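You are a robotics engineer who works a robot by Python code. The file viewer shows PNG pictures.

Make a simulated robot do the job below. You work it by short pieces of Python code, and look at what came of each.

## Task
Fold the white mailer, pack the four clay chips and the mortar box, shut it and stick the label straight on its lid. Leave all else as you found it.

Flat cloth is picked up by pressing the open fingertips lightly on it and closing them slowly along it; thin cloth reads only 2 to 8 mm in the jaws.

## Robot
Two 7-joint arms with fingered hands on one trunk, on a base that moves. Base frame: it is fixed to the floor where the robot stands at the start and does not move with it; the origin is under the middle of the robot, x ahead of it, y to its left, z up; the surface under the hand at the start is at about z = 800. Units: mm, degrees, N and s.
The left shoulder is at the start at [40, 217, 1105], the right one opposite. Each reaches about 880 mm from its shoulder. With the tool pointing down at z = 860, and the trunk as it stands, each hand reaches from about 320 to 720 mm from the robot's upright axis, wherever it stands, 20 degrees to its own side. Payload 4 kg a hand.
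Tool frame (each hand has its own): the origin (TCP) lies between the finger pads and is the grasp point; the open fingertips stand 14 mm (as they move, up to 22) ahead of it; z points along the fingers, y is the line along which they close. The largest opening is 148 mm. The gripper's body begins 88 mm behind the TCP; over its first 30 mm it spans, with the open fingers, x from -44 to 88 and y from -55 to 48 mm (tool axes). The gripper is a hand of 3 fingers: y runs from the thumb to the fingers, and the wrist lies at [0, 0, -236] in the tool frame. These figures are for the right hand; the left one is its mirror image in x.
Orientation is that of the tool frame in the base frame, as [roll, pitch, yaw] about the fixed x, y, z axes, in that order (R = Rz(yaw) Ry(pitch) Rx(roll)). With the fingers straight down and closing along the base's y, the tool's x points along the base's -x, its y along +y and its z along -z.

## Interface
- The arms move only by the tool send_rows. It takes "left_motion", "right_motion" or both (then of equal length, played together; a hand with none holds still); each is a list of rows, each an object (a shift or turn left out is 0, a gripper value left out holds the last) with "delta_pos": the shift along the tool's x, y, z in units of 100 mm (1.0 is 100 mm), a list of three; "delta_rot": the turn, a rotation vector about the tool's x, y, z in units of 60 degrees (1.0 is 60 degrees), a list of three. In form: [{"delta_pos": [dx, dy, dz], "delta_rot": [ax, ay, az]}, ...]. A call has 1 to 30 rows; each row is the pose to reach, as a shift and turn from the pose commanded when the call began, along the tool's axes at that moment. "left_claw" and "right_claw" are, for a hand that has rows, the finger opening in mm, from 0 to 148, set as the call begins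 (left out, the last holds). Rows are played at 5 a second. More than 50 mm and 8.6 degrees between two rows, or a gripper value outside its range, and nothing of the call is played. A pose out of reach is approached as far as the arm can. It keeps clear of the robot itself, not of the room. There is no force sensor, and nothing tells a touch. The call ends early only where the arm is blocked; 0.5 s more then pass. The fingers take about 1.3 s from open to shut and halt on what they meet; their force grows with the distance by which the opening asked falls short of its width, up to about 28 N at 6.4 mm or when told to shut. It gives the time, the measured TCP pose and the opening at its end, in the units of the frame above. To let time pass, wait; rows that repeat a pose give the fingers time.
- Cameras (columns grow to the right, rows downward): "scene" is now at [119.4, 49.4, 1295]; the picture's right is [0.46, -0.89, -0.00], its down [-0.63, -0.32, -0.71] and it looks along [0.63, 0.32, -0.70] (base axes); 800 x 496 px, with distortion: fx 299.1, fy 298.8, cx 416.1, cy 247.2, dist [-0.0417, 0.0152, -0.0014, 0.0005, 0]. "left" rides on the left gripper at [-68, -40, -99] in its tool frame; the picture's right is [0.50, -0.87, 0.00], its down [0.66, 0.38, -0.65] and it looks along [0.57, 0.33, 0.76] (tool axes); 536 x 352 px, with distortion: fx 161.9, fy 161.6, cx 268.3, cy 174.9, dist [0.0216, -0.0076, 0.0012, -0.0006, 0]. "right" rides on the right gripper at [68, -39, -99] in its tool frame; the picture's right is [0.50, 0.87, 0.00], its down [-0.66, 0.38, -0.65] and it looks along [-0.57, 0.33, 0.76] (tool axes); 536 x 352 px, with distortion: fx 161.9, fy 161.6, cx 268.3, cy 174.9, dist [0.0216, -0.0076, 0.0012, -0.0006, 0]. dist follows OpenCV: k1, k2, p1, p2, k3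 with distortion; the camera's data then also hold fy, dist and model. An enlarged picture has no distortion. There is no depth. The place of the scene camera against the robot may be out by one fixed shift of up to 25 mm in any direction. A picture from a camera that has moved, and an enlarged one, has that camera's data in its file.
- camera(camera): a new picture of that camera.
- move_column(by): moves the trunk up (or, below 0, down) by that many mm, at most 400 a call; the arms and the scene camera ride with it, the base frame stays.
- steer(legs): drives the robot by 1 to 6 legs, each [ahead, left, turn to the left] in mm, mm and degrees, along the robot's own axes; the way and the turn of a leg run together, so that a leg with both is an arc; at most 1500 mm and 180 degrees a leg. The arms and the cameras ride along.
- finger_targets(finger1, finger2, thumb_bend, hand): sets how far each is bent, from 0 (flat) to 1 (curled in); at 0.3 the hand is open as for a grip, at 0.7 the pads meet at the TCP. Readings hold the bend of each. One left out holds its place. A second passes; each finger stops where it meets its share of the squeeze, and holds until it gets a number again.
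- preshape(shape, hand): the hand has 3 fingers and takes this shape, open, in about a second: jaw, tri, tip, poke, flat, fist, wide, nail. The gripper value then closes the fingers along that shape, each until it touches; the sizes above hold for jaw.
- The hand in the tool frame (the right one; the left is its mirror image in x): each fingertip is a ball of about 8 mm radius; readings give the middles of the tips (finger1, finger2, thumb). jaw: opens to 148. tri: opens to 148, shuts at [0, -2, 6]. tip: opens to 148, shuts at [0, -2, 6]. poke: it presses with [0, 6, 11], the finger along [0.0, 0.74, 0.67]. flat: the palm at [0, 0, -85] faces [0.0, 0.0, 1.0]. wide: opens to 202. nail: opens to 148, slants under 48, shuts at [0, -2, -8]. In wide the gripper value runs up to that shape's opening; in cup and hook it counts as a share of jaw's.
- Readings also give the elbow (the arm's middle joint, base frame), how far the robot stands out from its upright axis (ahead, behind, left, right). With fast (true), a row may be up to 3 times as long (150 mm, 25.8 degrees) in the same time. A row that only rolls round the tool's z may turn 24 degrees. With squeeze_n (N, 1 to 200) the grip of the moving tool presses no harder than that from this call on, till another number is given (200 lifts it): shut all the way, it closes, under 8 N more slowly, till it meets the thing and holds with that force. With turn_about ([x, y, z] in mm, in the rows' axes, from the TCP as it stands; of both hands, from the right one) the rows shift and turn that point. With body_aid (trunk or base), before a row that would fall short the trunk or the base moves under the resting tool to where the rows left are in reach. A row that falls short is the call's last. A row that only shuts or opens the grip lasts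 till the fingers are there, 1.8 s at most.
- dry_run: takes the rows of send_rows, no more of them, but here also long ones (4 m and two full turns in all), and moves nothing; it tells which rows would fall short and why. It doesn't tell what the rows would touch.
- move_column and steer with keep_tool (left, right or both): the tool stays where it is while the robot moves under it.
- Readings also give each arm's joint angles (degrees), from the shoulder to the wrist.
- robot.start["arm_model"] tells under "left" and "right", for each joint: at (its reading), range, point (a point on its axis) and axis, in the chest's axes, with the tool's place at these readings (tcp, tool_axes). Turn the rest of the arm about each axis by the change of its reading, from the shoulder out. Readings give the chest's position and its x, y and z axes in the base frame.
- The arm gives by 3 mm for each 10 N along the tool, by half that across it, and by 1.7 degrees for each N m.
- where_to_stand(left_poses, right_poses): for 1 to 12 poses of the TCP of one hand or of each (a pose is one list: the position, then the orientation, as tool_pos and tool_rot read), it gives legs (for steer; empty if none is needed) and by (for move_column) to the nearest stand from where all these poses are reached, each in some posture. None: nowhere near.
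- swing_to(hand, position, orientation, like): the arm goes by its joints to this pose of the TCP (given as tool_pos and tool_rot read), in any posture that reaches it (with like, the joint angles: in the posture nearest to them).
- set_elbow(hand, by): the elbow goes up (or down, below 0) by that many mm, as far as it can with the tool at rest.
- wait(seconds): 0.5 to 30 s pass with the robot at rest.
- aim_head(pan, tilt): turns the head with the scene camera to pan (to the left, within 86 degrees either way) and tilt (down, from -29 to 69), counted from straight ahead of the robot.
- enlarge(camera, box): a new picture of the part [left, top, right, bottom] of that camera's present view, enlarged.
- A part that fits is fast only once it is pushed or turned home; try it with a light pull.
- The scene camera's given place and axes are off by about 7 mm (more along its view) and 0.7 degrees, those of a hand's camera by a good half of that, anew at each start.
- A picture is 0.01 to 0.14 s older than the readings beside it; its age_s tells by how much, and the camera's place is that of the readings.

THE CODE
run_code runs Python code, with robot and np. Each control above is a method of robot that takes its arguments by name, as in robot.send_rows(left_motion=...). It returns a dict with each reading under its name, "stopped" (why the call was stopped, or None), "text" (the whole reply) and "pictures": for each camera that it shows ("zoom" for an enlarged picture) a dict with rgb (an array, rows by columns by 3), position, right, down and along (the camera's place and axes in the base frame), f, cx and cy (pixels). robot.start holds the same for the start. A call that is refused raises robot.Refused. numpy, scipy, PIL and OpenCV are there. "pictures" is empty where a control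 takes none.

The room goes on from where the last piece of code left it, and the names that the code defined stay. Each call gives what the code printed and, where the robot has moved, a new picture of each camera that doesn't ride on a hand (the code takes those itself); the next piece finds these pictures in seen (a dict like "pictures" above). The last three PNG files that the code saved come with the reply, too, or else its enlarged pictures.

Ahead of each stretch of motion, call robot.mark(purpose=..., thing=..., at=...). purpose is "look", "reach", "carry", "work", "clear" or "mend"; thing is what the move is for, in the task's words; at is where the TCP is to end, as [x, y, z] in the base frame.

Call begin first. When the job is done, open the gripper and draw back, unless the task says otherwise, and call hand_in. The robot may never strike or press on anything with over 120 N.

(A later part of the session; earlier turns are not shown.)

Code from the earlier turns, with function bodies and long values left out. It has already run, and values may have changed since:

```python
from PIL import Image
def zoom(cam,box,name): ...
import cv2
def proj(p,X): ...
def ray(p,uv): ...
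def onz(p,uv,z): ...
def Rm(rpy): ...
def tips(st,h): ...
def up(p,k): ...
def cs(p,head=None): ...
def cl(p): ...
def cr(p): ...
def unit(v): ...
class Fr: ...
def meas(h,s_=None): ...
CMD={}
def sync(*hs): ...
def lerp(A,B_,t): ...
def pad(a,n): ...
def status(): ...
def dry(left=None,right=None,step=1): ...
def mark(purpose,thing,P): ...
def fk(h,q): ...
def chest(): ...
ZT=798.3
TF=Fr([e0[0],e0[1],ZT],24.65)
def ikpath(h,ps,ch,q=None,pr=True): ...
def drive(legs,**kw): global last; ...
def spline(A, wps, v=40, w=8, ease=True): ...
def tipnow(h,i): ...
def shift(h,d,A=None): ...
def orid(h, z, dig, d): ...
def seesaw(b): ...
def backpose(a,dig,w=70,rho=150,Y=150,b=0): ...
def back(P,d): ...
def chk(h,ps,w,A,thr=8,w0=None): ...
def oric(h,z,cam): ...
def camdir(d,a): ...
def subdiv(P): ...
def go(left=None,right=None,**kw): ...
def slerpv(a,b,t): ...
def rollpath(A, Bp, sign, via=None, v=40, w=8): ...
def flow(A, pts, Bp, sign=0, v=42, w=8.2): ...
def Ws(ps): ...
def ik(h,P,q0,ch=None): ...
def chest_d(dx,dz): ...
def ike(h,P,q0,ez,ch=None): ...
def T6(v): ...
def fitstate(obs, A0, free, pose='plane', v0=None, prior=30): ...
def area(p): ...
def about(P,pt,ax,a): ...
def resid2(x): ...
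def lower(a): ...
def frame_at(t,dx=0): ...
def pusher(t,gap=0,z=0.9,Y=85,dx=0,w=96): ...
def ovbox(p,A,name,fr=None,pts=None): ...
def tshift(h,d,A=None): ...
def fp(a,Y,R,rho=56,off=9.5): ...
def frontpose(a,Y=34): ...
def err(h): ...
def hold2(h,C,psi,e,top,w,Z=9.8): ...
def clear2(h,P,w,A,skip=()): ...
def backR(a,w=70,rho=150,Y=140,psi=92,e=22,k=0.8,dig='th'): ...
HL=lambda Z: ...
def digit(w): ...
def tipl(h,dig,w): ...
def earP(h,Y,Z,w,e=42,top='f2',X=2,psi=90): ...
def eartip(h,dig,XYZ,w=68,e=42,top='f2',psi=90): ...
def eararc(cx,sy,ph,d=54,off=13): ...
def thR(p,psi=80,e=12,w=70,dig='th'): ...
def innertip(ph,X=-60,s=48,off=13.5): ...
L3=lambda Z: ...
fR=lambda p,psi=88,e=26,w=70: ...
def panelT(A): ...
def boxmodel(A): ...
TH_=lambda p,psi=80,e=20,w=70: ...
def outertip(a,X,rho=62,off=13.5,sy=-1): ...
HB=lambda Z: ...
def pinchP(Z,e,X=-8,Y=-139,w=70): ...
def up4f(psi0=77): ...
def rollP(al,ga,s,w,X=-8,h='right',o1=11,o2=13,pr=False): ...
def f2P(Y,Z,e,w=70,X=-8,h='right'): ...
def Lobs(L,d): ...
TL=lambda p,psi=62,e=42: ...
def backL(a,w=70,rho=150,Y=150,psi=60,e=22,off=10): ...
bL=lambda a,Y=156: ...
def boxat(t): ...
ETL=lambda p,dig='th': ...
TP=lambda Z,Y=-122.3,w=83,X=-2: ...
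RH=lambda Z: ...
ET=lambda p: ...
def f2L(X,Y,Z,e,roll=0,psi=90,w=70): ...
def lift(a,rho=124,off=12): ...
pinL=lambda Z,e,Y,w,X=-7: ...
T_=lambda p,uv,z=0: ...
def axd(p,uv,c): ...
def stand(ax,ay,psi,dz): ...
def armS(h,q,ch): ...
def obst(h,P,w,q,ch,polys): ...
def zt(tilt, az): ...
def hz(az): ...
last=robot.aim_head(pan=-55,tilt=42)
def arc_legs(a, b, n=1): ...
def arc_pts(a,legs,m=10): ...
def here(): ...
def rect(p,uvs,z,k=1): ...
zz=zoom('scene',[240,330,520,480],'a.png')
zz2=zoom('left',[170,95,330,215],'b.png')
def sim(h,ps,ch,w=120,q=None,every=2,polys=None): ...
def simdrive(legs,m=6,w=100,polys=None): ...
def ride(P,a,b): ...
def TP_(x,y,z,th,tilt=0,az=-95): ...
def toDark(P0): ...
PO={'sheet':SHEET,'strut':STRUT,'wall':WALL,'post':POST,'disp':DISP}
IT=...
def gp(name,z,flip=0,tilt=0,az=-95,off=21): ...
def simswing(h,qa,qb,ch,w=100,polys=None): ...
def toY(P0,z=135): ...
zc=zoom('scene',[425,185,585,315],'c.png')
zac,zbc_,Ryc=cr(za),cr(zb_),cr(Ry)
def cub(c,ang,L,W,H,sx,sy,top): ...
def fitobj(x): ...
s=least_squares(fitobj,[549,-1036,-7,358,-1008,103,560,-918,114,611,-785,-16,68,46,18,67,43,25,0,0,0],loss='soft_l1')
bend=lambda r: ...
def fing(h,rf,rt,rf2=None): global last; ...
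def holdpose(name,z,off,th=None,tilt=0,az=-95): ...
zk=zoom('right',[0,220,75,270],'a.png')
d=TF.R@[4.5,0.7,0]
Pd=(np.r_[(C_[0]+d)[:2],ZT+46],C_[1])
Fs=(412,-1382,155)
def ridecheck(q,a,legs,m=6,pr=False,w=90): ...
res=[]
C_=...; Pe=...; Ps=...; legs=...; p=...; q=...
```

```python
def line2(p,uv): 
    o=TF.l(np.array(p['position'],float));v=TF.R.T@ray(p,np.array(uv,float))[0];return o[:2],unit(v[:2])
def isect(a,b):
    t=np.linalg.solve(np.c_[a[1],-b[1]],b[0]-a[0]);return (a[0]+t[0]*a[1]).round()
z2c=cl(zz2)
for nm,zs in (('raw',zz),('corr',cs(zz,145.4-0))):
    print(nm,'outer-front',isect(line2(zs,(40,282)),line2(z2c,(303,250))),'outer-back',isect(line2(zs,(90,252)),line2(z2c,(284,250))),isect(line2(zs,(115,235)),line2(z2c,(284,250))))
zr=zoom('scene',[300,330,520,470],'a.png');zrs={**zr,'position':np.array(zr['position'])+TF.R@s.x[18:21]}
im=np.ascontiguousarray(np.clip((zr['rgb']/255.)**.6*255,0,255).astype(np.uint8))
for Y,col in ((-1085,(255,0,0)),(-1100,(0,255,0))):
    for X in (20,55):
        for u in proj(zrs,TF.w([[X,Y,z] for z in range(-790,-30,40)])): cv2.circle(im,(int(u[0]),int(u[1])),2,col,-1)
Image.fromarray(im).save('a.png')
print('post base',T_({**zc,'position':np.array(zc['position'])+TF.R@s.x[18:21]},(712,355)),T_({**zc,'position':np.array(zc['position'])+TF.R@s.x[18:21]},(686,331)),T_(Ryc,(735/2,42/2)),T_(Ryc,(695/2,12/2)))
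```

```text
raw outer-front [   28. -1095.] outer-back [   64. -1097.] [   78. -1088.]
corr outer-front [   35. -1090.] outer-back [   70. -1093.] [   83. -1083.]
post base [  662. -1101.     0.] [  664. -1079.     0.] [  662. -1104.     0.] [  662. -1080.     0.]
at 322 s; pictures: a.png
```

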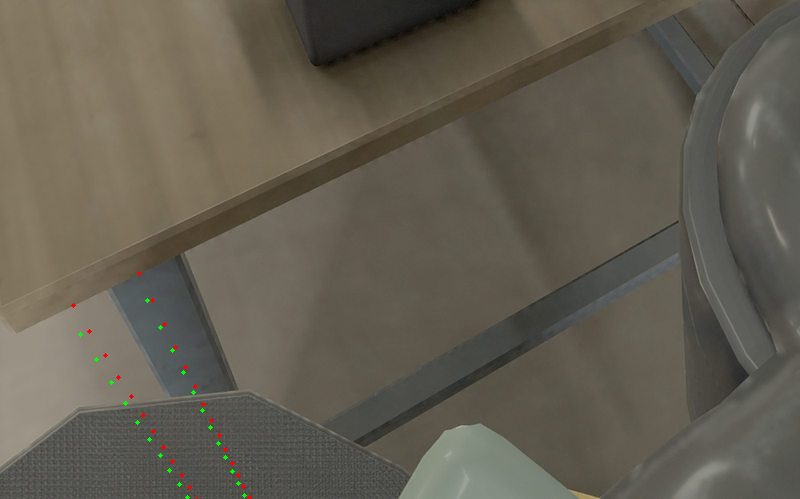

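```python
Fs=(415,-1383,152);mid=(110,-1394,130)
Pe=TP_(514,-562,105,128,3);Ps=ride(Pe,Fs,here())
C_=CMD['right'];p=spline(C_,[(C_[0]+[0,0,45],C_[1]),TP_(455,-975,108,45),Ps],v=42)
q=sim('right',p,chest(),w=100,every=0);r=dry(right=p);assert 'every row is in reach' in r['text']
mark('reach','dark clay chip',Pe);go(right=p)
Rr2=robot.camera(camera='right')['pictures']['right'];Image.fromarray(up(Rr2,2)['rgb']).save('r.png')
legs=arc_legs(here(),mid)+arc_legs(mid,Fs);print(legs)
print(ridecheck(np.array(last['right_joint angles']),here(),legs,4,pr=True))
```

```text
right 12 maxerr 0.0 {'sheet': ('wrist', 65, 5), 'strut': ('f2T', 141, 9), 'wall': ('cam', 54, 11), 'post': ('fore1', 40, 9), 'disp': ('f2d', 19, 0)}
every row is in reach
right fingertips at the last pose, as now bent (base frame): [[1012.0, -27.0, 897.0], [959.0, -56.0, 895.0], [947.0, 28.0, 899.0]]
left box [-566.5 -999.9  215.4] err [-0.   0.8 -1.8] rot err 0.1 open 70.5 q [  98.   52.  -69.  118. -126.  139.   60.] elb [ -743. -1204.   345.]
right box [ 404.9 -691.6  103.6] err [-0.6 -0.1 -1.4] rot err 0.3 open 69.9 q [  94.   89.  -85.   56.  122. -117. -151.] elb [ 316. -970.  310.]
[[25.505470270018947, -91.79965515572965, 11.650000000000006], [-231.5266706932699, -201.72828365253017, 22.0]]
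[   48. -1467.   118.] [ 584. -842.  110.] elb [  523. -1125.   311.] {'wall': ('cam', 56), 'post': ('fore1', 51)}
[   65. -1450.   121.] [ 568. -799.  110.] elb [  522. -1084.   311.] {'wall': ('cam', 74), 'post': ('fore1', 67)}
[   81. -1432.   124.] [ 551. -756.  110.] elb [  519. -1043.   311.] {}
[   96. -1413.   127.] [ 531. -715.  110.] elb [  513. -1003.   311.] {'sheet': ('wrist', 77)}
[  110. -1394.   130.] [ 508. -674.  110.] elb [ 506. -963.  311.] {'sheet': ('wrist', 56), 'strut': ('f2m', 67)}
[  186. -1402.   135.] [ 514. -648.  110.] elb [ 539. -935.  311.] {'sheet': ('wrist', 62), 'strut': ('f2m', 76)}
[  263. -1403.   141.] [ 517. -621.  110.] elb [ 570. -905.  311.] {'sheet': ('wrist', 66)}
[  340. -1397.   146.] [ 517. -593.  110.] elb [ 597. -871.  311.] {'sheet': ('wrist', 67), 'wall': ('upper', 68)}
[  415. -1383.   152.] [ 515. -566.  110.] elb [ 621. -835.  311.] {'sheet': ('wrist', 65), 'wall': ('upper', 44), 'post': ('upper', 62)}
((44, 'wall', 'upper'), 280)
at 325 s; pictures: scene, r.png
```

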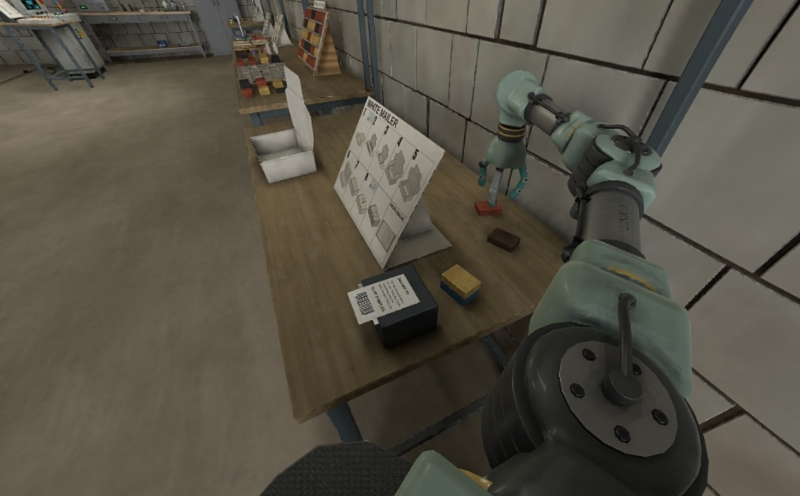

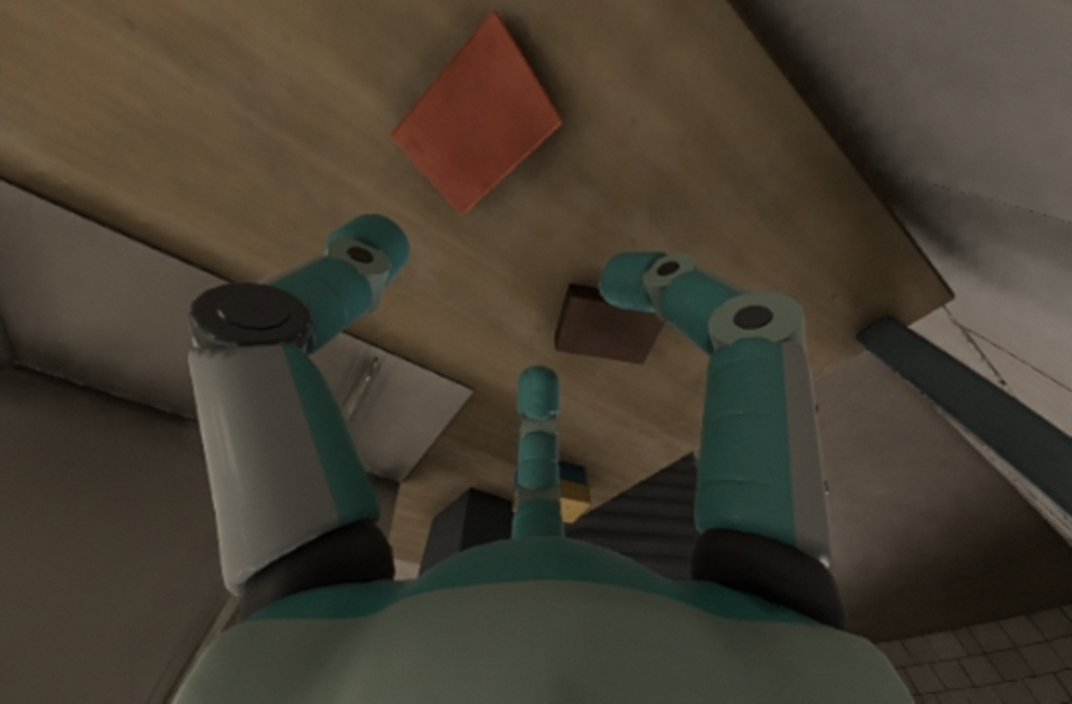

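```python
R2c=cr(Rr2);rect(R2c,[(391,134),(494,11),(562,123),(463,215)],18.6,2);print('brown near edge',T_(R2c,(555/2,348/2),18.6),T_(R2c,(643/2,363/2),18.6),[TF.l(cub(IT['brown'][0],113.9,69.6,46.6,18.6,sx,1,1)).round() for sx in (1,-1)])
drive(legs);sync();status()
Rk=robot.camera(camera='right')['pictures']['right'];Image.fromarray(up(Rk,2)['rgb']).save('r.png');print(TF.l(meas('right')[0]).round(1))
```

```text
c [ 616.2 -779.7] len 68.3 47.7 dir -17.3 -107.0
brown near edge [ 530. -892.   19.] [ 557. -956.   19.] [array([ 528., -891.,   19.]), array([ 556., -954.,   19.])]
t 328.8 robot [  417.  -1380.3     0. ] 151.75
left box [ -276.9 -1203.    216.7] err [0. 0. 0.] rot err 0.0 open 70.5 q [  98.   52.  -69.  118. -126.  140.   60.] elb [ -312. -1472.   348.]
right box [ 360.3 -409.7  103.1] err [0. 0. 0.] rot err 0.0 open 69.9 q [  94.   89.  -86.   56.  122. -117. -151.] elb [ 444. -690.  308.]
[ 517.6 -560.8  103.1]
at 329 s; pictures: scene, r.png
```

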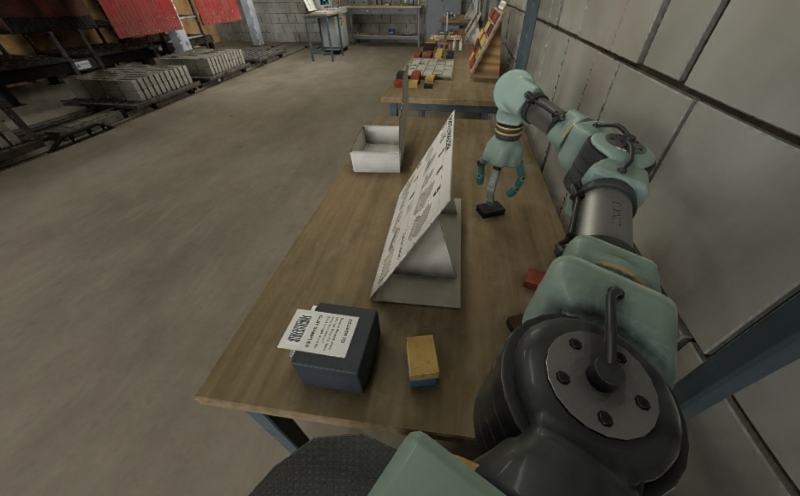

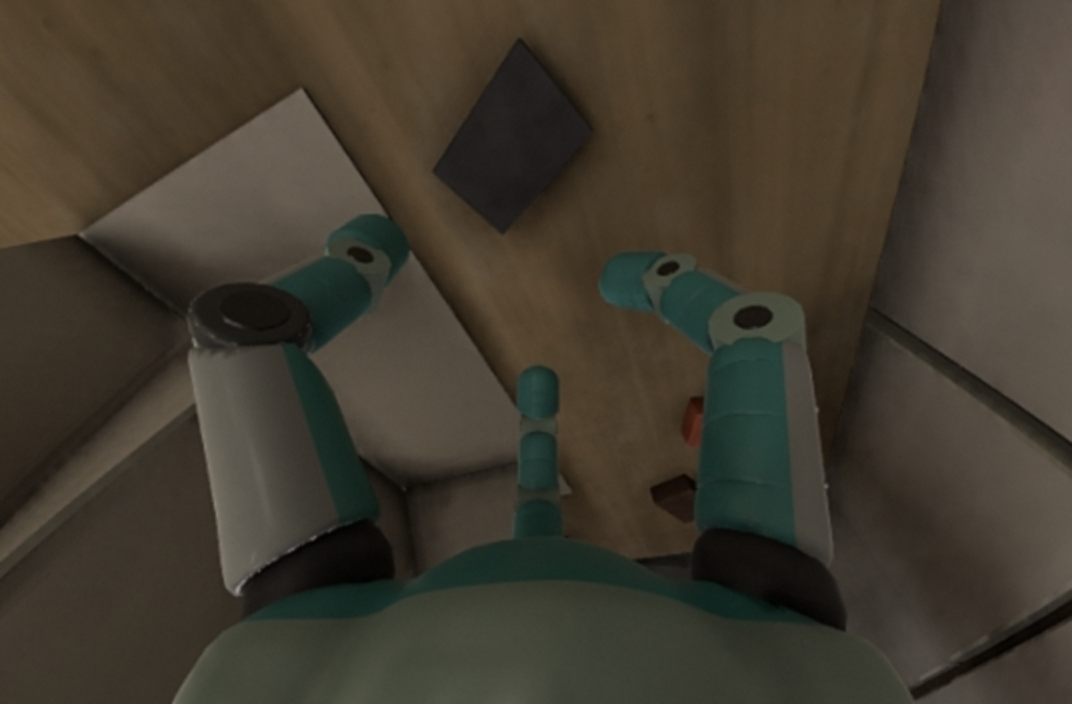

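```python
IT['red']=((616,-779.7),72.8);IT['brown']=((564.2,-913.6),23.6)
Rkc=cr(Rk);Q=rect(Rkc,[(433,173),(520,39),(594,130),(504,234)],18.6,2)
IT['dark']=(tuple(Q.mean(0)),115)
zF_=zoom('scene',[270,290,460,400],'a.png')
for tilt in (2,3,4,5):
    G=gp('dark',21,tilt=tilt,az=-90,off=22.5)
    p=spline(CMD['right'],[gp('dark',55,tilt=tilt+1,az=-90,off=23),gp('dark',30,tilt=tilt,az=-90,off=22.5)],v=30)+[G]
    q=sim('right',p,chest(),w=90,every=0);print(tilt,q.round(),[TF.l(G[0]+G[1]@np.array(t)).round(1) for t in last['right_fingertips']]);print(dry(right=p)['text'][:0])
```

```text
c [ 520.5 -510.1] len 68.5 46.8 dir 25.2 -63.8
right 4 maxerr 0.0 {'sheet': ('fore3', 65, 2), 'strut': ('f2d', 64, 3), 'wall': ('upper', 64, 0), 'post': ('upper', 73, 0), 'disp': ('upper', 250, 3)}
2 [  80.   80.  -90.   32.  126.  -98. -161.] [array([ 564.7, -534.1,   14.8]), array([ 509.5, -560.1,   14. ]), array([ 504. , -474.1,   17. ])]
every row is in reach
right fingertips at the last pose, as now bent (base frame): [[831.0, 241.0, 815.0], [791.0, 195.0, 813.0], [750.0, 270.0, 817.0]]

right 4 maxerr 0.0 {'sheet': ('fore3', 65, 2), 'strut': ('f2d', 64, 3), 'wall': ('upper', 61, 0), 'post': ('upper', 71, 0), 'disp': ('upper', 252, 2)}
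3 [  81.   81.  -91.   36.  125.  -96. -160.] [array([ 564.7, -534. ,   14.7]), array([ 509.5, -560. ,   13.4]), array([ 504. , -474.1,   17.9])]
every row is in reach
right fingertips at the last pose, as now bent (base frame): [[831.0, 242.0, 814.0], [791.0, 195.0, 813.0], [750.0, 270.0, 818.0]]

right 4 maxerr 0.0 {'sheet': ('fore3', 65, 2), 'strut': ('f2d', 64, 3), 'wall': ('upper', 59, 0), 'post': ('upper', 70, 0), 'disp': ('upper', 252, 3)}
4 [  81.   82.  -92.   39.  124.  -94. -159.] [array([ 564.7, -533.9,   14.6]), array([ 509.6, -559.9,   12.9]), array([ 504. , -474. ,   18.9])]
every row is in reach
right fingertips at the last pose, as now bent (base frame): [[831.0, 242.0, 814.0], [791.0, 195.0, 812.0], [750.0, 270.0, 819.0]]

right 4 maxerr 0.0 {'sheet': ('fore3', 65, 2), 'strut': ('f2d', 64, 3), 'wall': ('upper', 56, 0), 'post': ('upper', 69, 0), 'disp': ('upper', 253, 3)}
5 [  82.   84.  -92.   42.  123.  -92. -158.] [array([ 564.7, -533.8,   14.6]), array([ 509.6, -559.7,   12.4]), array([ 504. , -474. ,   19.9])]
every row is in reach
right fingertips at the last pose, as now bent (base frame): [[830.0, 242.0, 814.0], [791.0, 195.0, 812.0], [750.0, 270.0, 820.0]]
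at 329 s; pictures: scene, a.png
```

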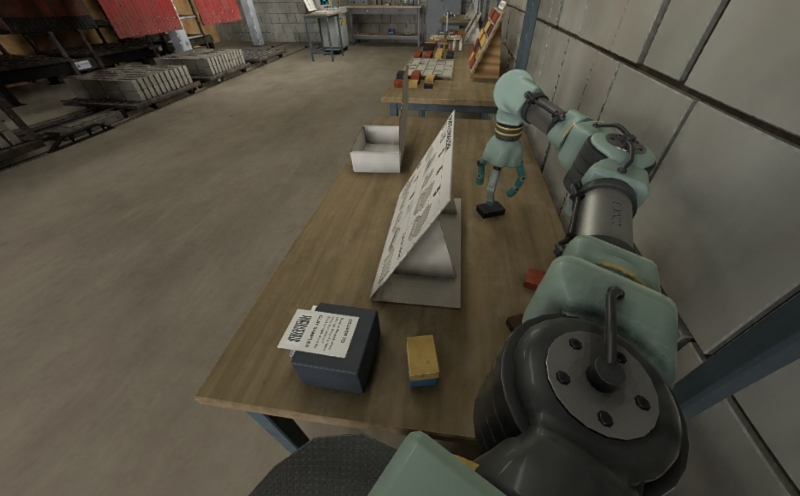

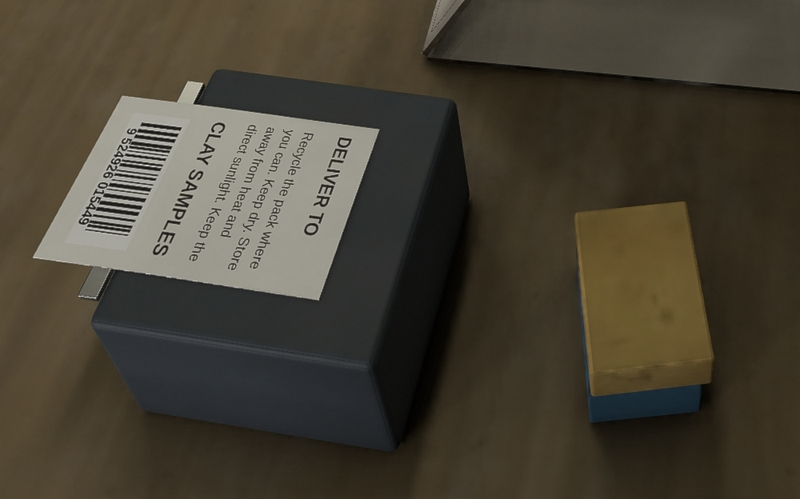

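```python
G=gp('dark',22,tilt=1.5,az=-90,off=22)
p=spline(CMD['right'],[gp('dark',55,tilt=2.5,az=-90,off=22.5),gp('dark',30,tilt=1.5,az=-90,off=22)],v=30)+[G]
r=dry(right=p);assert 'every row is in reach' in r['text']
mark('reach','dark clay chip',G);go(right=p,show=False)
print([TF.l(t).round(1) for t in tips(last,'right')])
fing('right',17,49);print([TF.l(t).round(1) for t in tips(last,'right')],TF.l(meas('right')[0]).round(1))
Rg=robot.camera(camera='right')['pictures']['right'];Image.fromarray(up(Rg,2)['rgb']).save('r.png')
```

```text
every row is in reach
right fingertips at the last pose, as now bent (base frame): [[830.0, 242.0, 815.0], [791.0, 195.0, 815.0], [750.0, 271.0, 817.0]]
[array([ 562.8, -535.5,   16.6]), array([ 507.5, -561.3,   15.8]), array([ 502.3, -475.3,   18.1])]
t 332.2 tips [[12.4, 6.9, 5.6], [-11.1, 5.9, 4.8], [0.3, -52.6, 5.7]] bend [0.68, 0.67, 0.46] None
[array([ 542.4, -532.5,   16.8]), array([ 520.7, -541.5,   17.3]), array([ 506.4, -483.6,   17.9])] [ 528.2 -531.6   22.4]
at 332 s; pictures: scene, r.png
```

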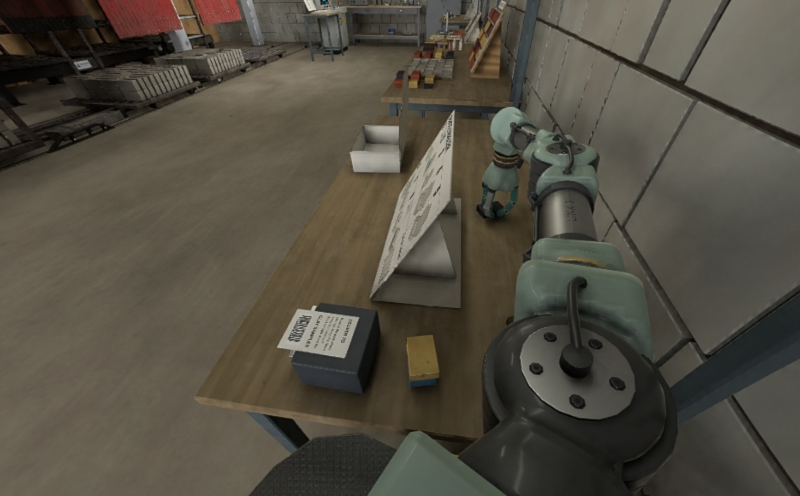

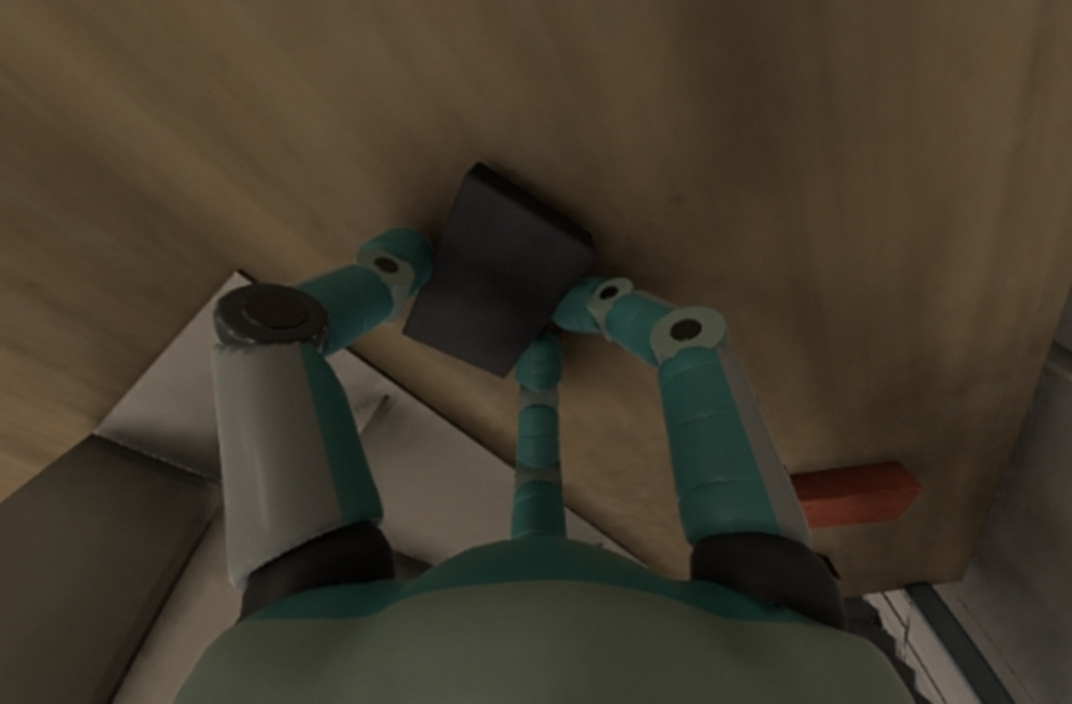

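```python
Q=rect(cr(Rg),[(470,175),(594,252),(506,377),(402,333)],19,2)
M_=TF.L(meas('right'));offD=M_[1].T@(np.r_[Q.mean(0),19]-M_[0]);print('chip top centre in tool',offD.round(1))
C_=CMD['right'];Pe=TP_(520,-560,80,118,2,-90)
p=[(C_[0]+[0,0,9],C_[1])];p+=spline(p[-1],[(C_[0]+TF.R@[-1,-6,32],C_[1]),Pe],v=30)
r=dry(right=p);assert 'every row is in reach' in r['text']
mark('carry','dark clay chip',holdpose('red',42,offD));go(right=p,show=False);print(last['right_fingertips'])
q=np.array(last['right_joint angles']);H=here();Fh=Fr(TF.w([H[0],H[1],0]),TF.yaw+H[2]);loc=Fh.l(meas('right')[0])
for hd in (114,116,118):
    N2=np.r_[np.array([596,-795])-(Rm([0,0,hd])@loc)[:2],hd]
    for mid in [(130,-1396,131),(170,-1394,135)]:
        legs=arc_legs(H,mid)+arc_legs(mid,N2);print(N2.round(),mid,ridecheck(q,H,legs,4))
Rg=robot.camera(camera='right')['pictures']['right'];Image.fromarray(up(Rg,2)['rgb']).save('r.png')
```

```text
c [ 521.3 -509.4] len 46.4 68.1 dir -65.6 -155.1
chip top centre in tool [  3. -23.   4.]
every row is in reach
right fingertips at the last pose, as now bent (base frame): [[814.0, 204.0, 874.0], [798.0, 186.0, 874.0], [759.0, 231.0, 875.0]]
[[12.0, 5.4, 4.8], [-12.2, 6.3, 3.7], [0.3, -52.6, 5.7]]
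[   14. -1382.   114.] (130, -1396, 131) ((32, 'wall', 'cam'), 277)
[   14. -1382.   114.] (170, -1394, 135) ((32, 'wall', 'cam'), 277)
[   35. -1402.   116.] (130, -1396, 131) ((33, 'wall', 'cam'), 277)
[   35. -1402.   116.] (170, -1394, 135) ((33, 'wall', 'cam'), 277)
[   56. -1421.   118.] (130, -1396, 131) ((34, 'wall', 'cam'), 277)
[   56. -1421.   118.] (170, -1394, 135) ((34, 'wall', 'cam'), 277)
at 334 s; pictures: scene, r.png
```

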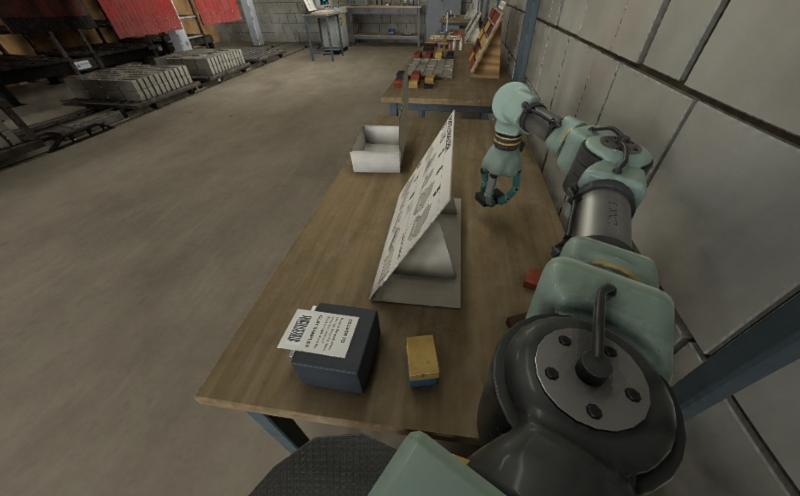

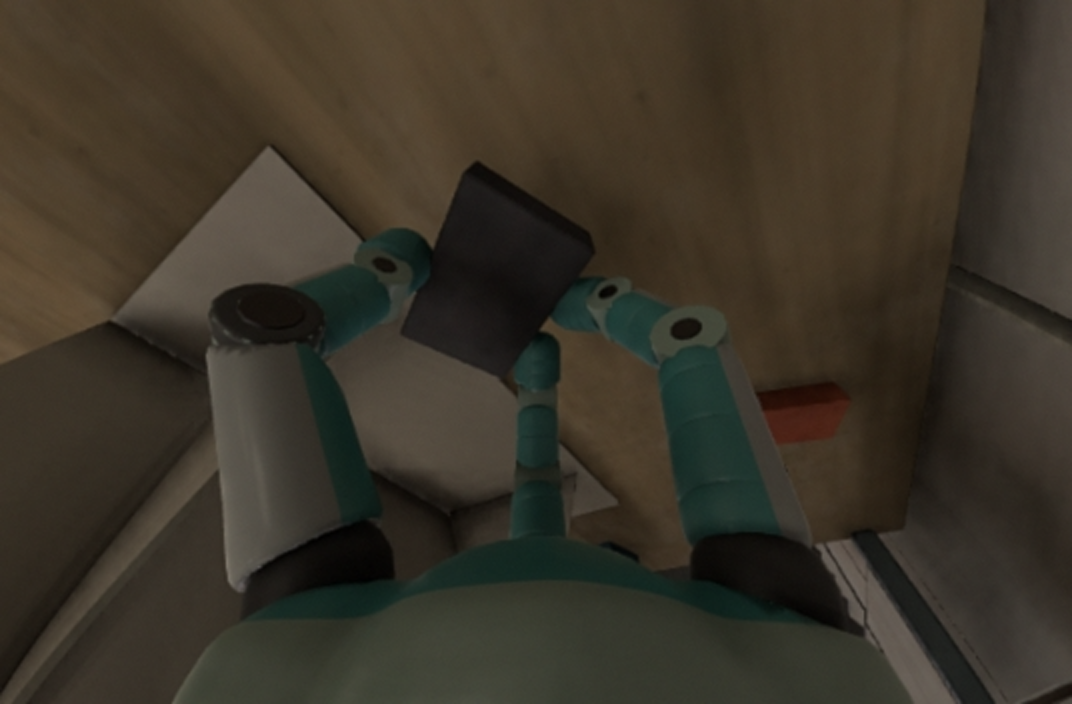

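```python
hd=116;N2=np.r_[np.array([590,-795])-(Rm([0,0,hd])@loc)[:2],hd];mid=(130,-1398,131)
legs=arc_legs(H,mid)+arc_legs(mid,N2);print(legs,ridecheck(q,H,legs,4))
drive(legs);sync();print(TF.l(meas('right')[0]).round(1))
Rg=robot.camera(camera='right')['pictures']['right'];Image.fromarray(up(Rg,2)['rgb']).save('r.png')
```

```text
[[214.29631616159944, 193.94327518134298, -20.75], [52.741558280274106, 86.65574656607495, -15.0]] ((39, 'wall', 'cam'), 277)
t 337.3 robot [   26.7 -1402.4     0. ] 115.85
[ 592.6 -800.5   80.5]
at 337 s; pictures: scene, r.png
```

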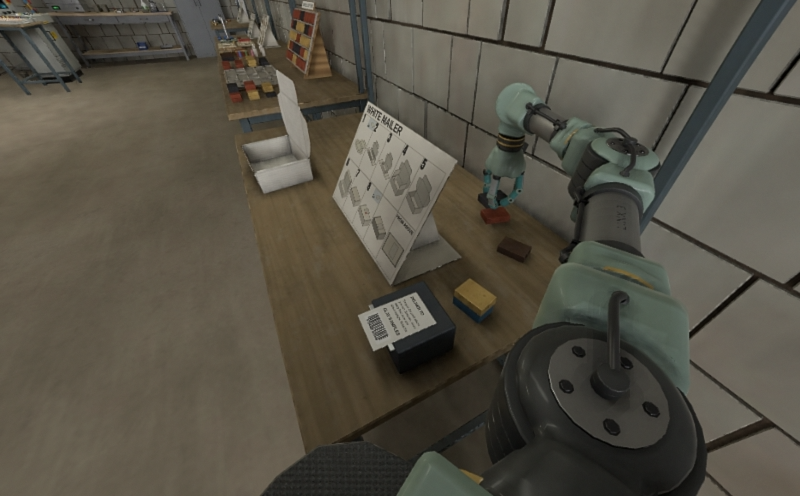

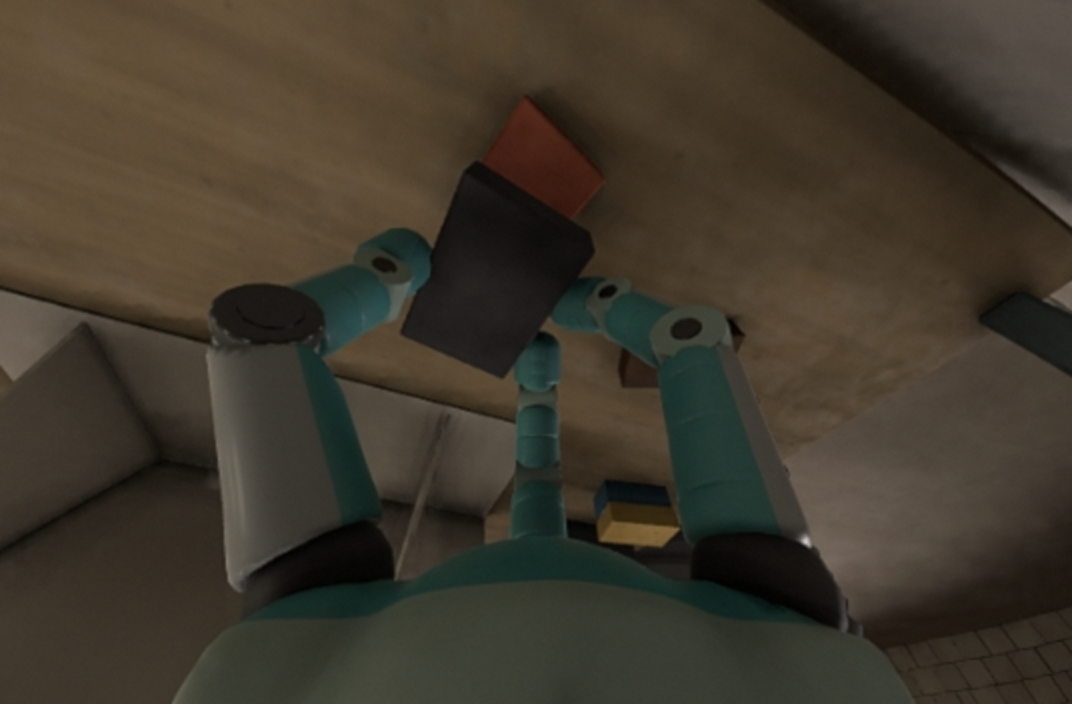

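```python
Rgc=cr(Rg);a_,b_=[TF.l(onz(Rgc,np.array(u)/2,ZT+18.6)[0]) for u in [(526,97),(606,182)]];print(a_.round(1),b_.round(1),[TF.l(cub(IT['red'][0],-17.2,69.6,46.6,18.6,1,sy,1)).round(1) for sy in (1,-1)])
cen=((a_+b_)/2-34.5*hz(-17.2))[:2];print(cen);IT['red']=(tuple((cen+np.array(IT['red'][0]))/2),72.8)
offD=np.array([3,-23,4.]);Pd=holdpose('red',41.8,offD+[1.5,0,0],tilt=2.5,az=200)
p=spline(CMD['right'],[(Pd[0]+[0,0,14],Pd[1])],v=25)+[(Pd[0]+[0,0,3],Pd[1]),Pd]
sim('right',p,chest(),w=80,every=1);dry(right=p)
```

```text
[ 656.7 -767.7   18.6] [ 642.4 -812.6   18.6] [array([ 656.1, -767.7,   18.6]), array([ 642.4, -812.2,   18.6])]
[ 616.56 -779.95]
   0 [ 599. -800.   68.] [  87.   87.  -86.   52.  122. -108. -143.] 0.0 elb [  515. -1074.   302.]
   1 [ 605. -800.   56.] [  85.   87.  -87.   50.  122. -105. -141.] 0.0 elb [  513. -1071.   300.]
   2 [ 605. -800.   45.] [  84.   87.  -88.   50.  122. -102. -142.] 0.0 elb [  512. -1070.   298.]
   3 [ 605. -800.   42.] [  83.   87.  -89.   50.  122. -102. -142.] 0.0 elb [  512. -1070.   297.]
right 4 maxerr 0.0 {'sheet': ('fore3', 124, 2), 'strut': ('f2m', 123, 3), 'wall': ('cam', 23, 1), 'post': ('fore1', 69, 0), 'disp': ('upper', 193, 3)}
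every row is in reach
right fingertips at the last pose, as now bent (base frame): [[992.0, 13.0, 836.0], [968.0, 10.0, 836.0], [973.0, 70.0, 836.0]]
at 337 s; pictures: scene
```

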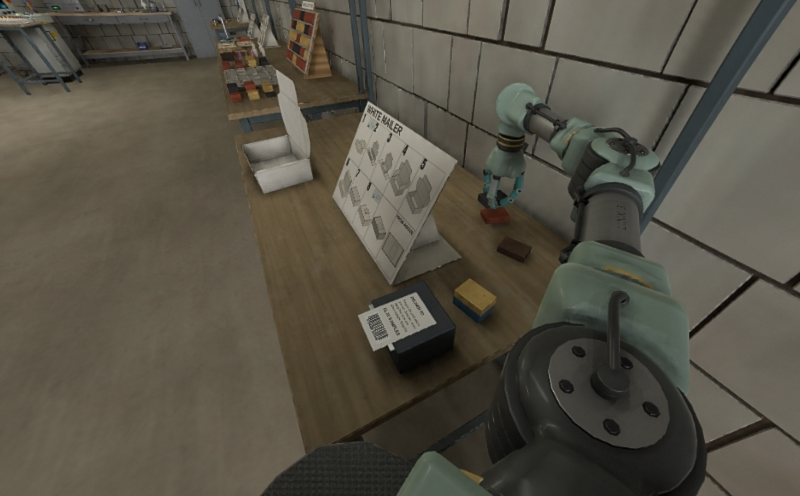

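```python
mark('carry','dark clay chip',Pd);go(right=p,show=False);print(err('right'))
fing('right',35,61)
G=holdpose('red',20.8,[2.5,-22,0],tilt=2,az=200)
mark('reach','red clay chip',G);go(right=[lerp(Pd,G,.65),G],show=False);print([TF.l(t).round(1) for t in tips(last,'right')])
fing('right',19,48);print([TF.l(t).round(1) for t in tips(last,'right')])
Rg=robot.camera(camera='right')['pictures']['right'];Image.fromarray(up(Rg,2)['rgb']).save('r.png');zc3=zoom('scene',[440,160,568,270],'c.png')
```

```text
[ 0.79  0.97 -0.1 ]
t 339.8 tips [[31.1, 18.5, 6.4], [-29.7, 17.7, 5.8], [-0.4, -62.2, 5.8]] bend [0.55, 0.55, 0.43] None
[array([ 631.2, -826.9,   15.8]), array([ 571.9, -808.4,   14.6]), array([ 624.8, -740.5,   16.9])]
t 342.2 tips [[14.0, 7.1, 3.5], [-13.1, 7.4, 5.0], [-0.2, -51.9, 5.7]] bend [0.67, 0.67, 0.46] None
[array([ 619.8, -810.8,   19. ]), array([ 593.9, -803.1,   16.5]), array([ 623.6, -750.2,   17.4])]
at 342 s; pictures: scene, r.png, c.png
```

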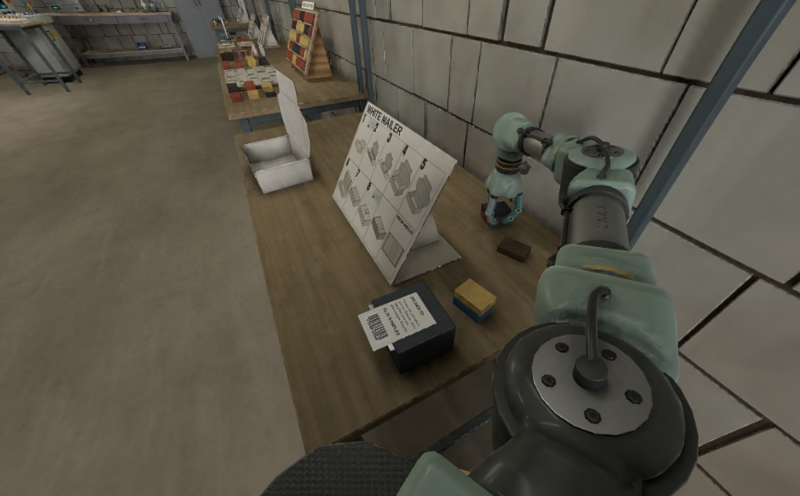

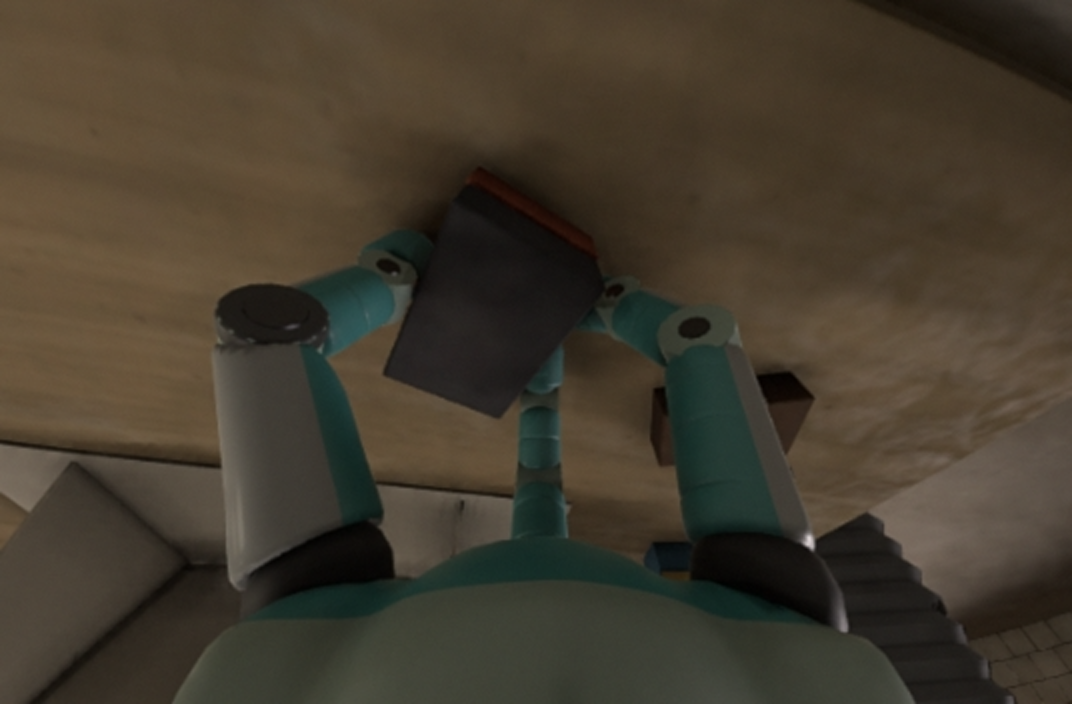

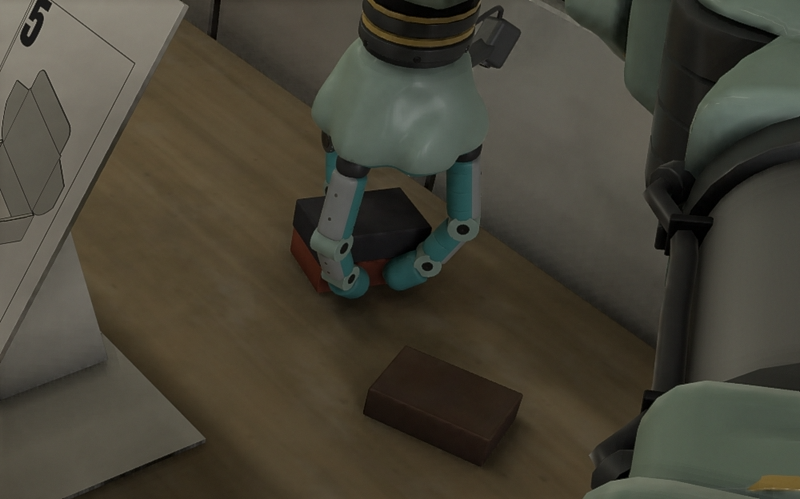

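```python
C_=CMD['right'];offR=np.array([2.5,-22.3,0])
Pb=holdpose('brown',58,offR,tilt=2,az=200-49)
p=[(C_[0]+[0,0,8],C_[1]),(C_[0]+[0,0,22],C_[1])];p+=spline(p[-1],[TP_(590,-825,62,62,2,190),Pb],v=30,w=7)
sim('right',p,chest(),w=80,every=3);r=dry(right=p);assert 'every row is in reach' in r['text']
mark('carry','red and dark clay chips',Pb);go(right=p,show=False);print(last['right_fingertips'])
Rg=robot.camera(camera='right')['pictures']['right'];Image.fromarray(up(Rg,2)['rgb']).save('r.png');zc3=zoom('scene',[460,190,588,280],'c.png')
```

```text
0 [ 607. -800.   29.] [  80.   86.  -89.   47.  124.  -99. -145.] 0.0 elb [  508. -1066.   293.]
   3 [ 588. -829.   62.] [  84.   93.  -85.   64.  123. -107. -120.] 0.0 elb [  533. -1105.   304.]
   6 [ 565. -874.   61.] [  81.  101.  -85.   81.  124. -106.  -93.] 0.0 elb [  553. -1152.   311.]
   9 [ 543. -920.   58.] [  78.  108.  -85.   94.  124. -102.  -69.] 0.0 elb [  564. -1193.   323.]
right 10 maxerr 0.0 {'sheet': ('fore3', 80, 9), 'strut': ('f2p', 108, 6), 'wall': ('cam', 20, 0), 'post': ('fore1', 34, 7), 'disp': ('upper', 190, 0)}
every row is in reach
right fingertips at the last pose, as now bent (base frame): [[978.0, -132.0, 853.0], [958.0, -114.0, 851.0], [1007.0, -79.0, 852.0]]
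[[14.0, 7.1, 3.5], [-13.4, 6.7, 3.9], [-0.3, -52.3, 5.0]]
at 345 s; pictures: scene, r.png, c.png
```

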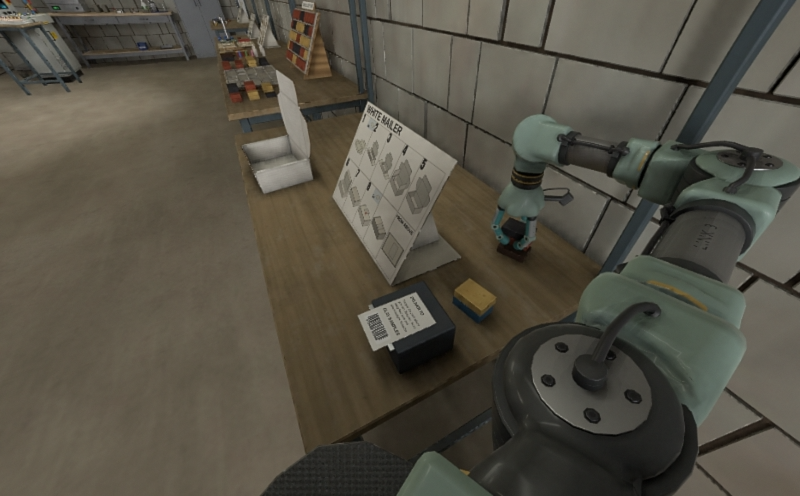

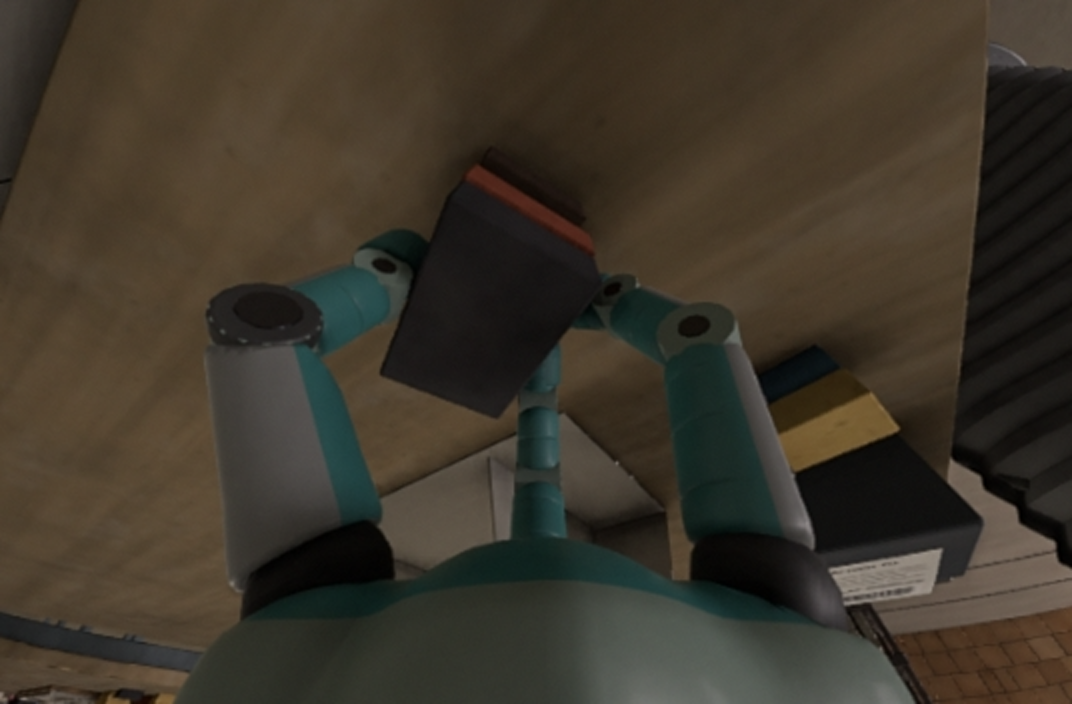

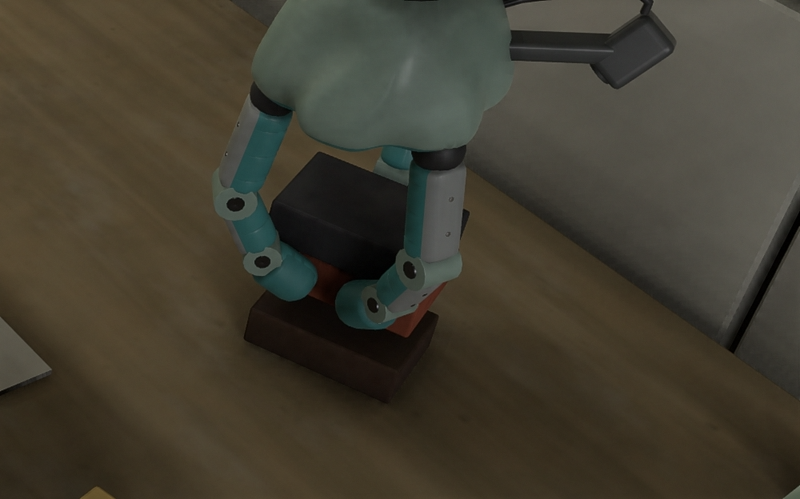

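```python
Rgc=cr(Rg);M_=TF.L(meas('right'))
print('brown end',[TF.l(onz(Rgc,np.array(u)/2,ZT+0)[0]).round(1) for u in [(490,149),(585,219)]],[TF.l(cub(IT['brown'][0],113.6,69.6,46.6,18.6,-1,sy,0)).round(1) for sy in (-1,1)])
Q=rect(Rgc,[(450,200),(602,282),(499,416),(380,375)],M_[0][2]+15.5,2);print(IT['brown'])
d=np.r_[np.array(IT['brown'][0])-Q.mean(0),0];d=np.clip(d,-3,3);print(d)
C_=CMD['right'];Pd=(np.r_[(C_[0]+TF.R@d)[:2],ZT+40.3],C_[1])
mark('carry','red and dark clay chips',Pd);go(right=[(Pd[0]+[0,0,7],Pd[1]),(Pd[0]+[0,0,1.5],Pd[1]),Pd],show=False);print(err('right'))
fing('right',38,60)
G=holdpose('brown',19.8,[1,-20.5,0])
mark('reach','brown clay chip',G);go(right=[lerp(Pd,G,.65),G],show=False);print([TF.l(t).round(1) for t in tips(last,'right')])
fing('right',25,45);print([TF.l(t).round(1) for t in tips(last,'right')])
Rg=robot.camera(camera='right')['pictures']['right'];Image.fromarray(up(Rg,2)['rgb']).save('r.png');zc3=zoom('scene',[460,200,588,290],'c.png')
```

```text
brown end [array([ 597.8, -934. ,    0. ]), array([ 548.8, -952.3,    0. ])] [array([ 599.5, -936.2,    0. ]), array([ 556.8, -954.8,    0. ])]
  c [ 561.5 -908.9] len 48.4 71.9 dir -154.6 114.0
((564.2, -913.6), 23.6)
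[ 2.7 -3.   0. ]
[ 0.11 -0.6   1.5 ]
t 347.2 tips [[33.1, 18.5, 4.9], [-34.1, 18.9, 6.1], [-0.7, -60.2, 5.5]] bend [0.54, 0.53, 0.43] None
[array([ 540.9, -959. ,   16.7]), array([ 513.7, -896.6,   15.3]), array([ 599.5, -895.4,   15.9])]
t 350.5 tips [[20.5, 11.9, 5.5], [-23.1, 12.2, 6.8], [-0.2, -47.4, 5.4]] bend [0.62, 0.61, 0.49] None
[array([ 542.1, -943.3,   15.8]), array([ 524.3, -903.5,   14.4]), array([ 588.1, -900.5,   15.7])]
at 351 s; pictures: scene, r.png, c.png
```

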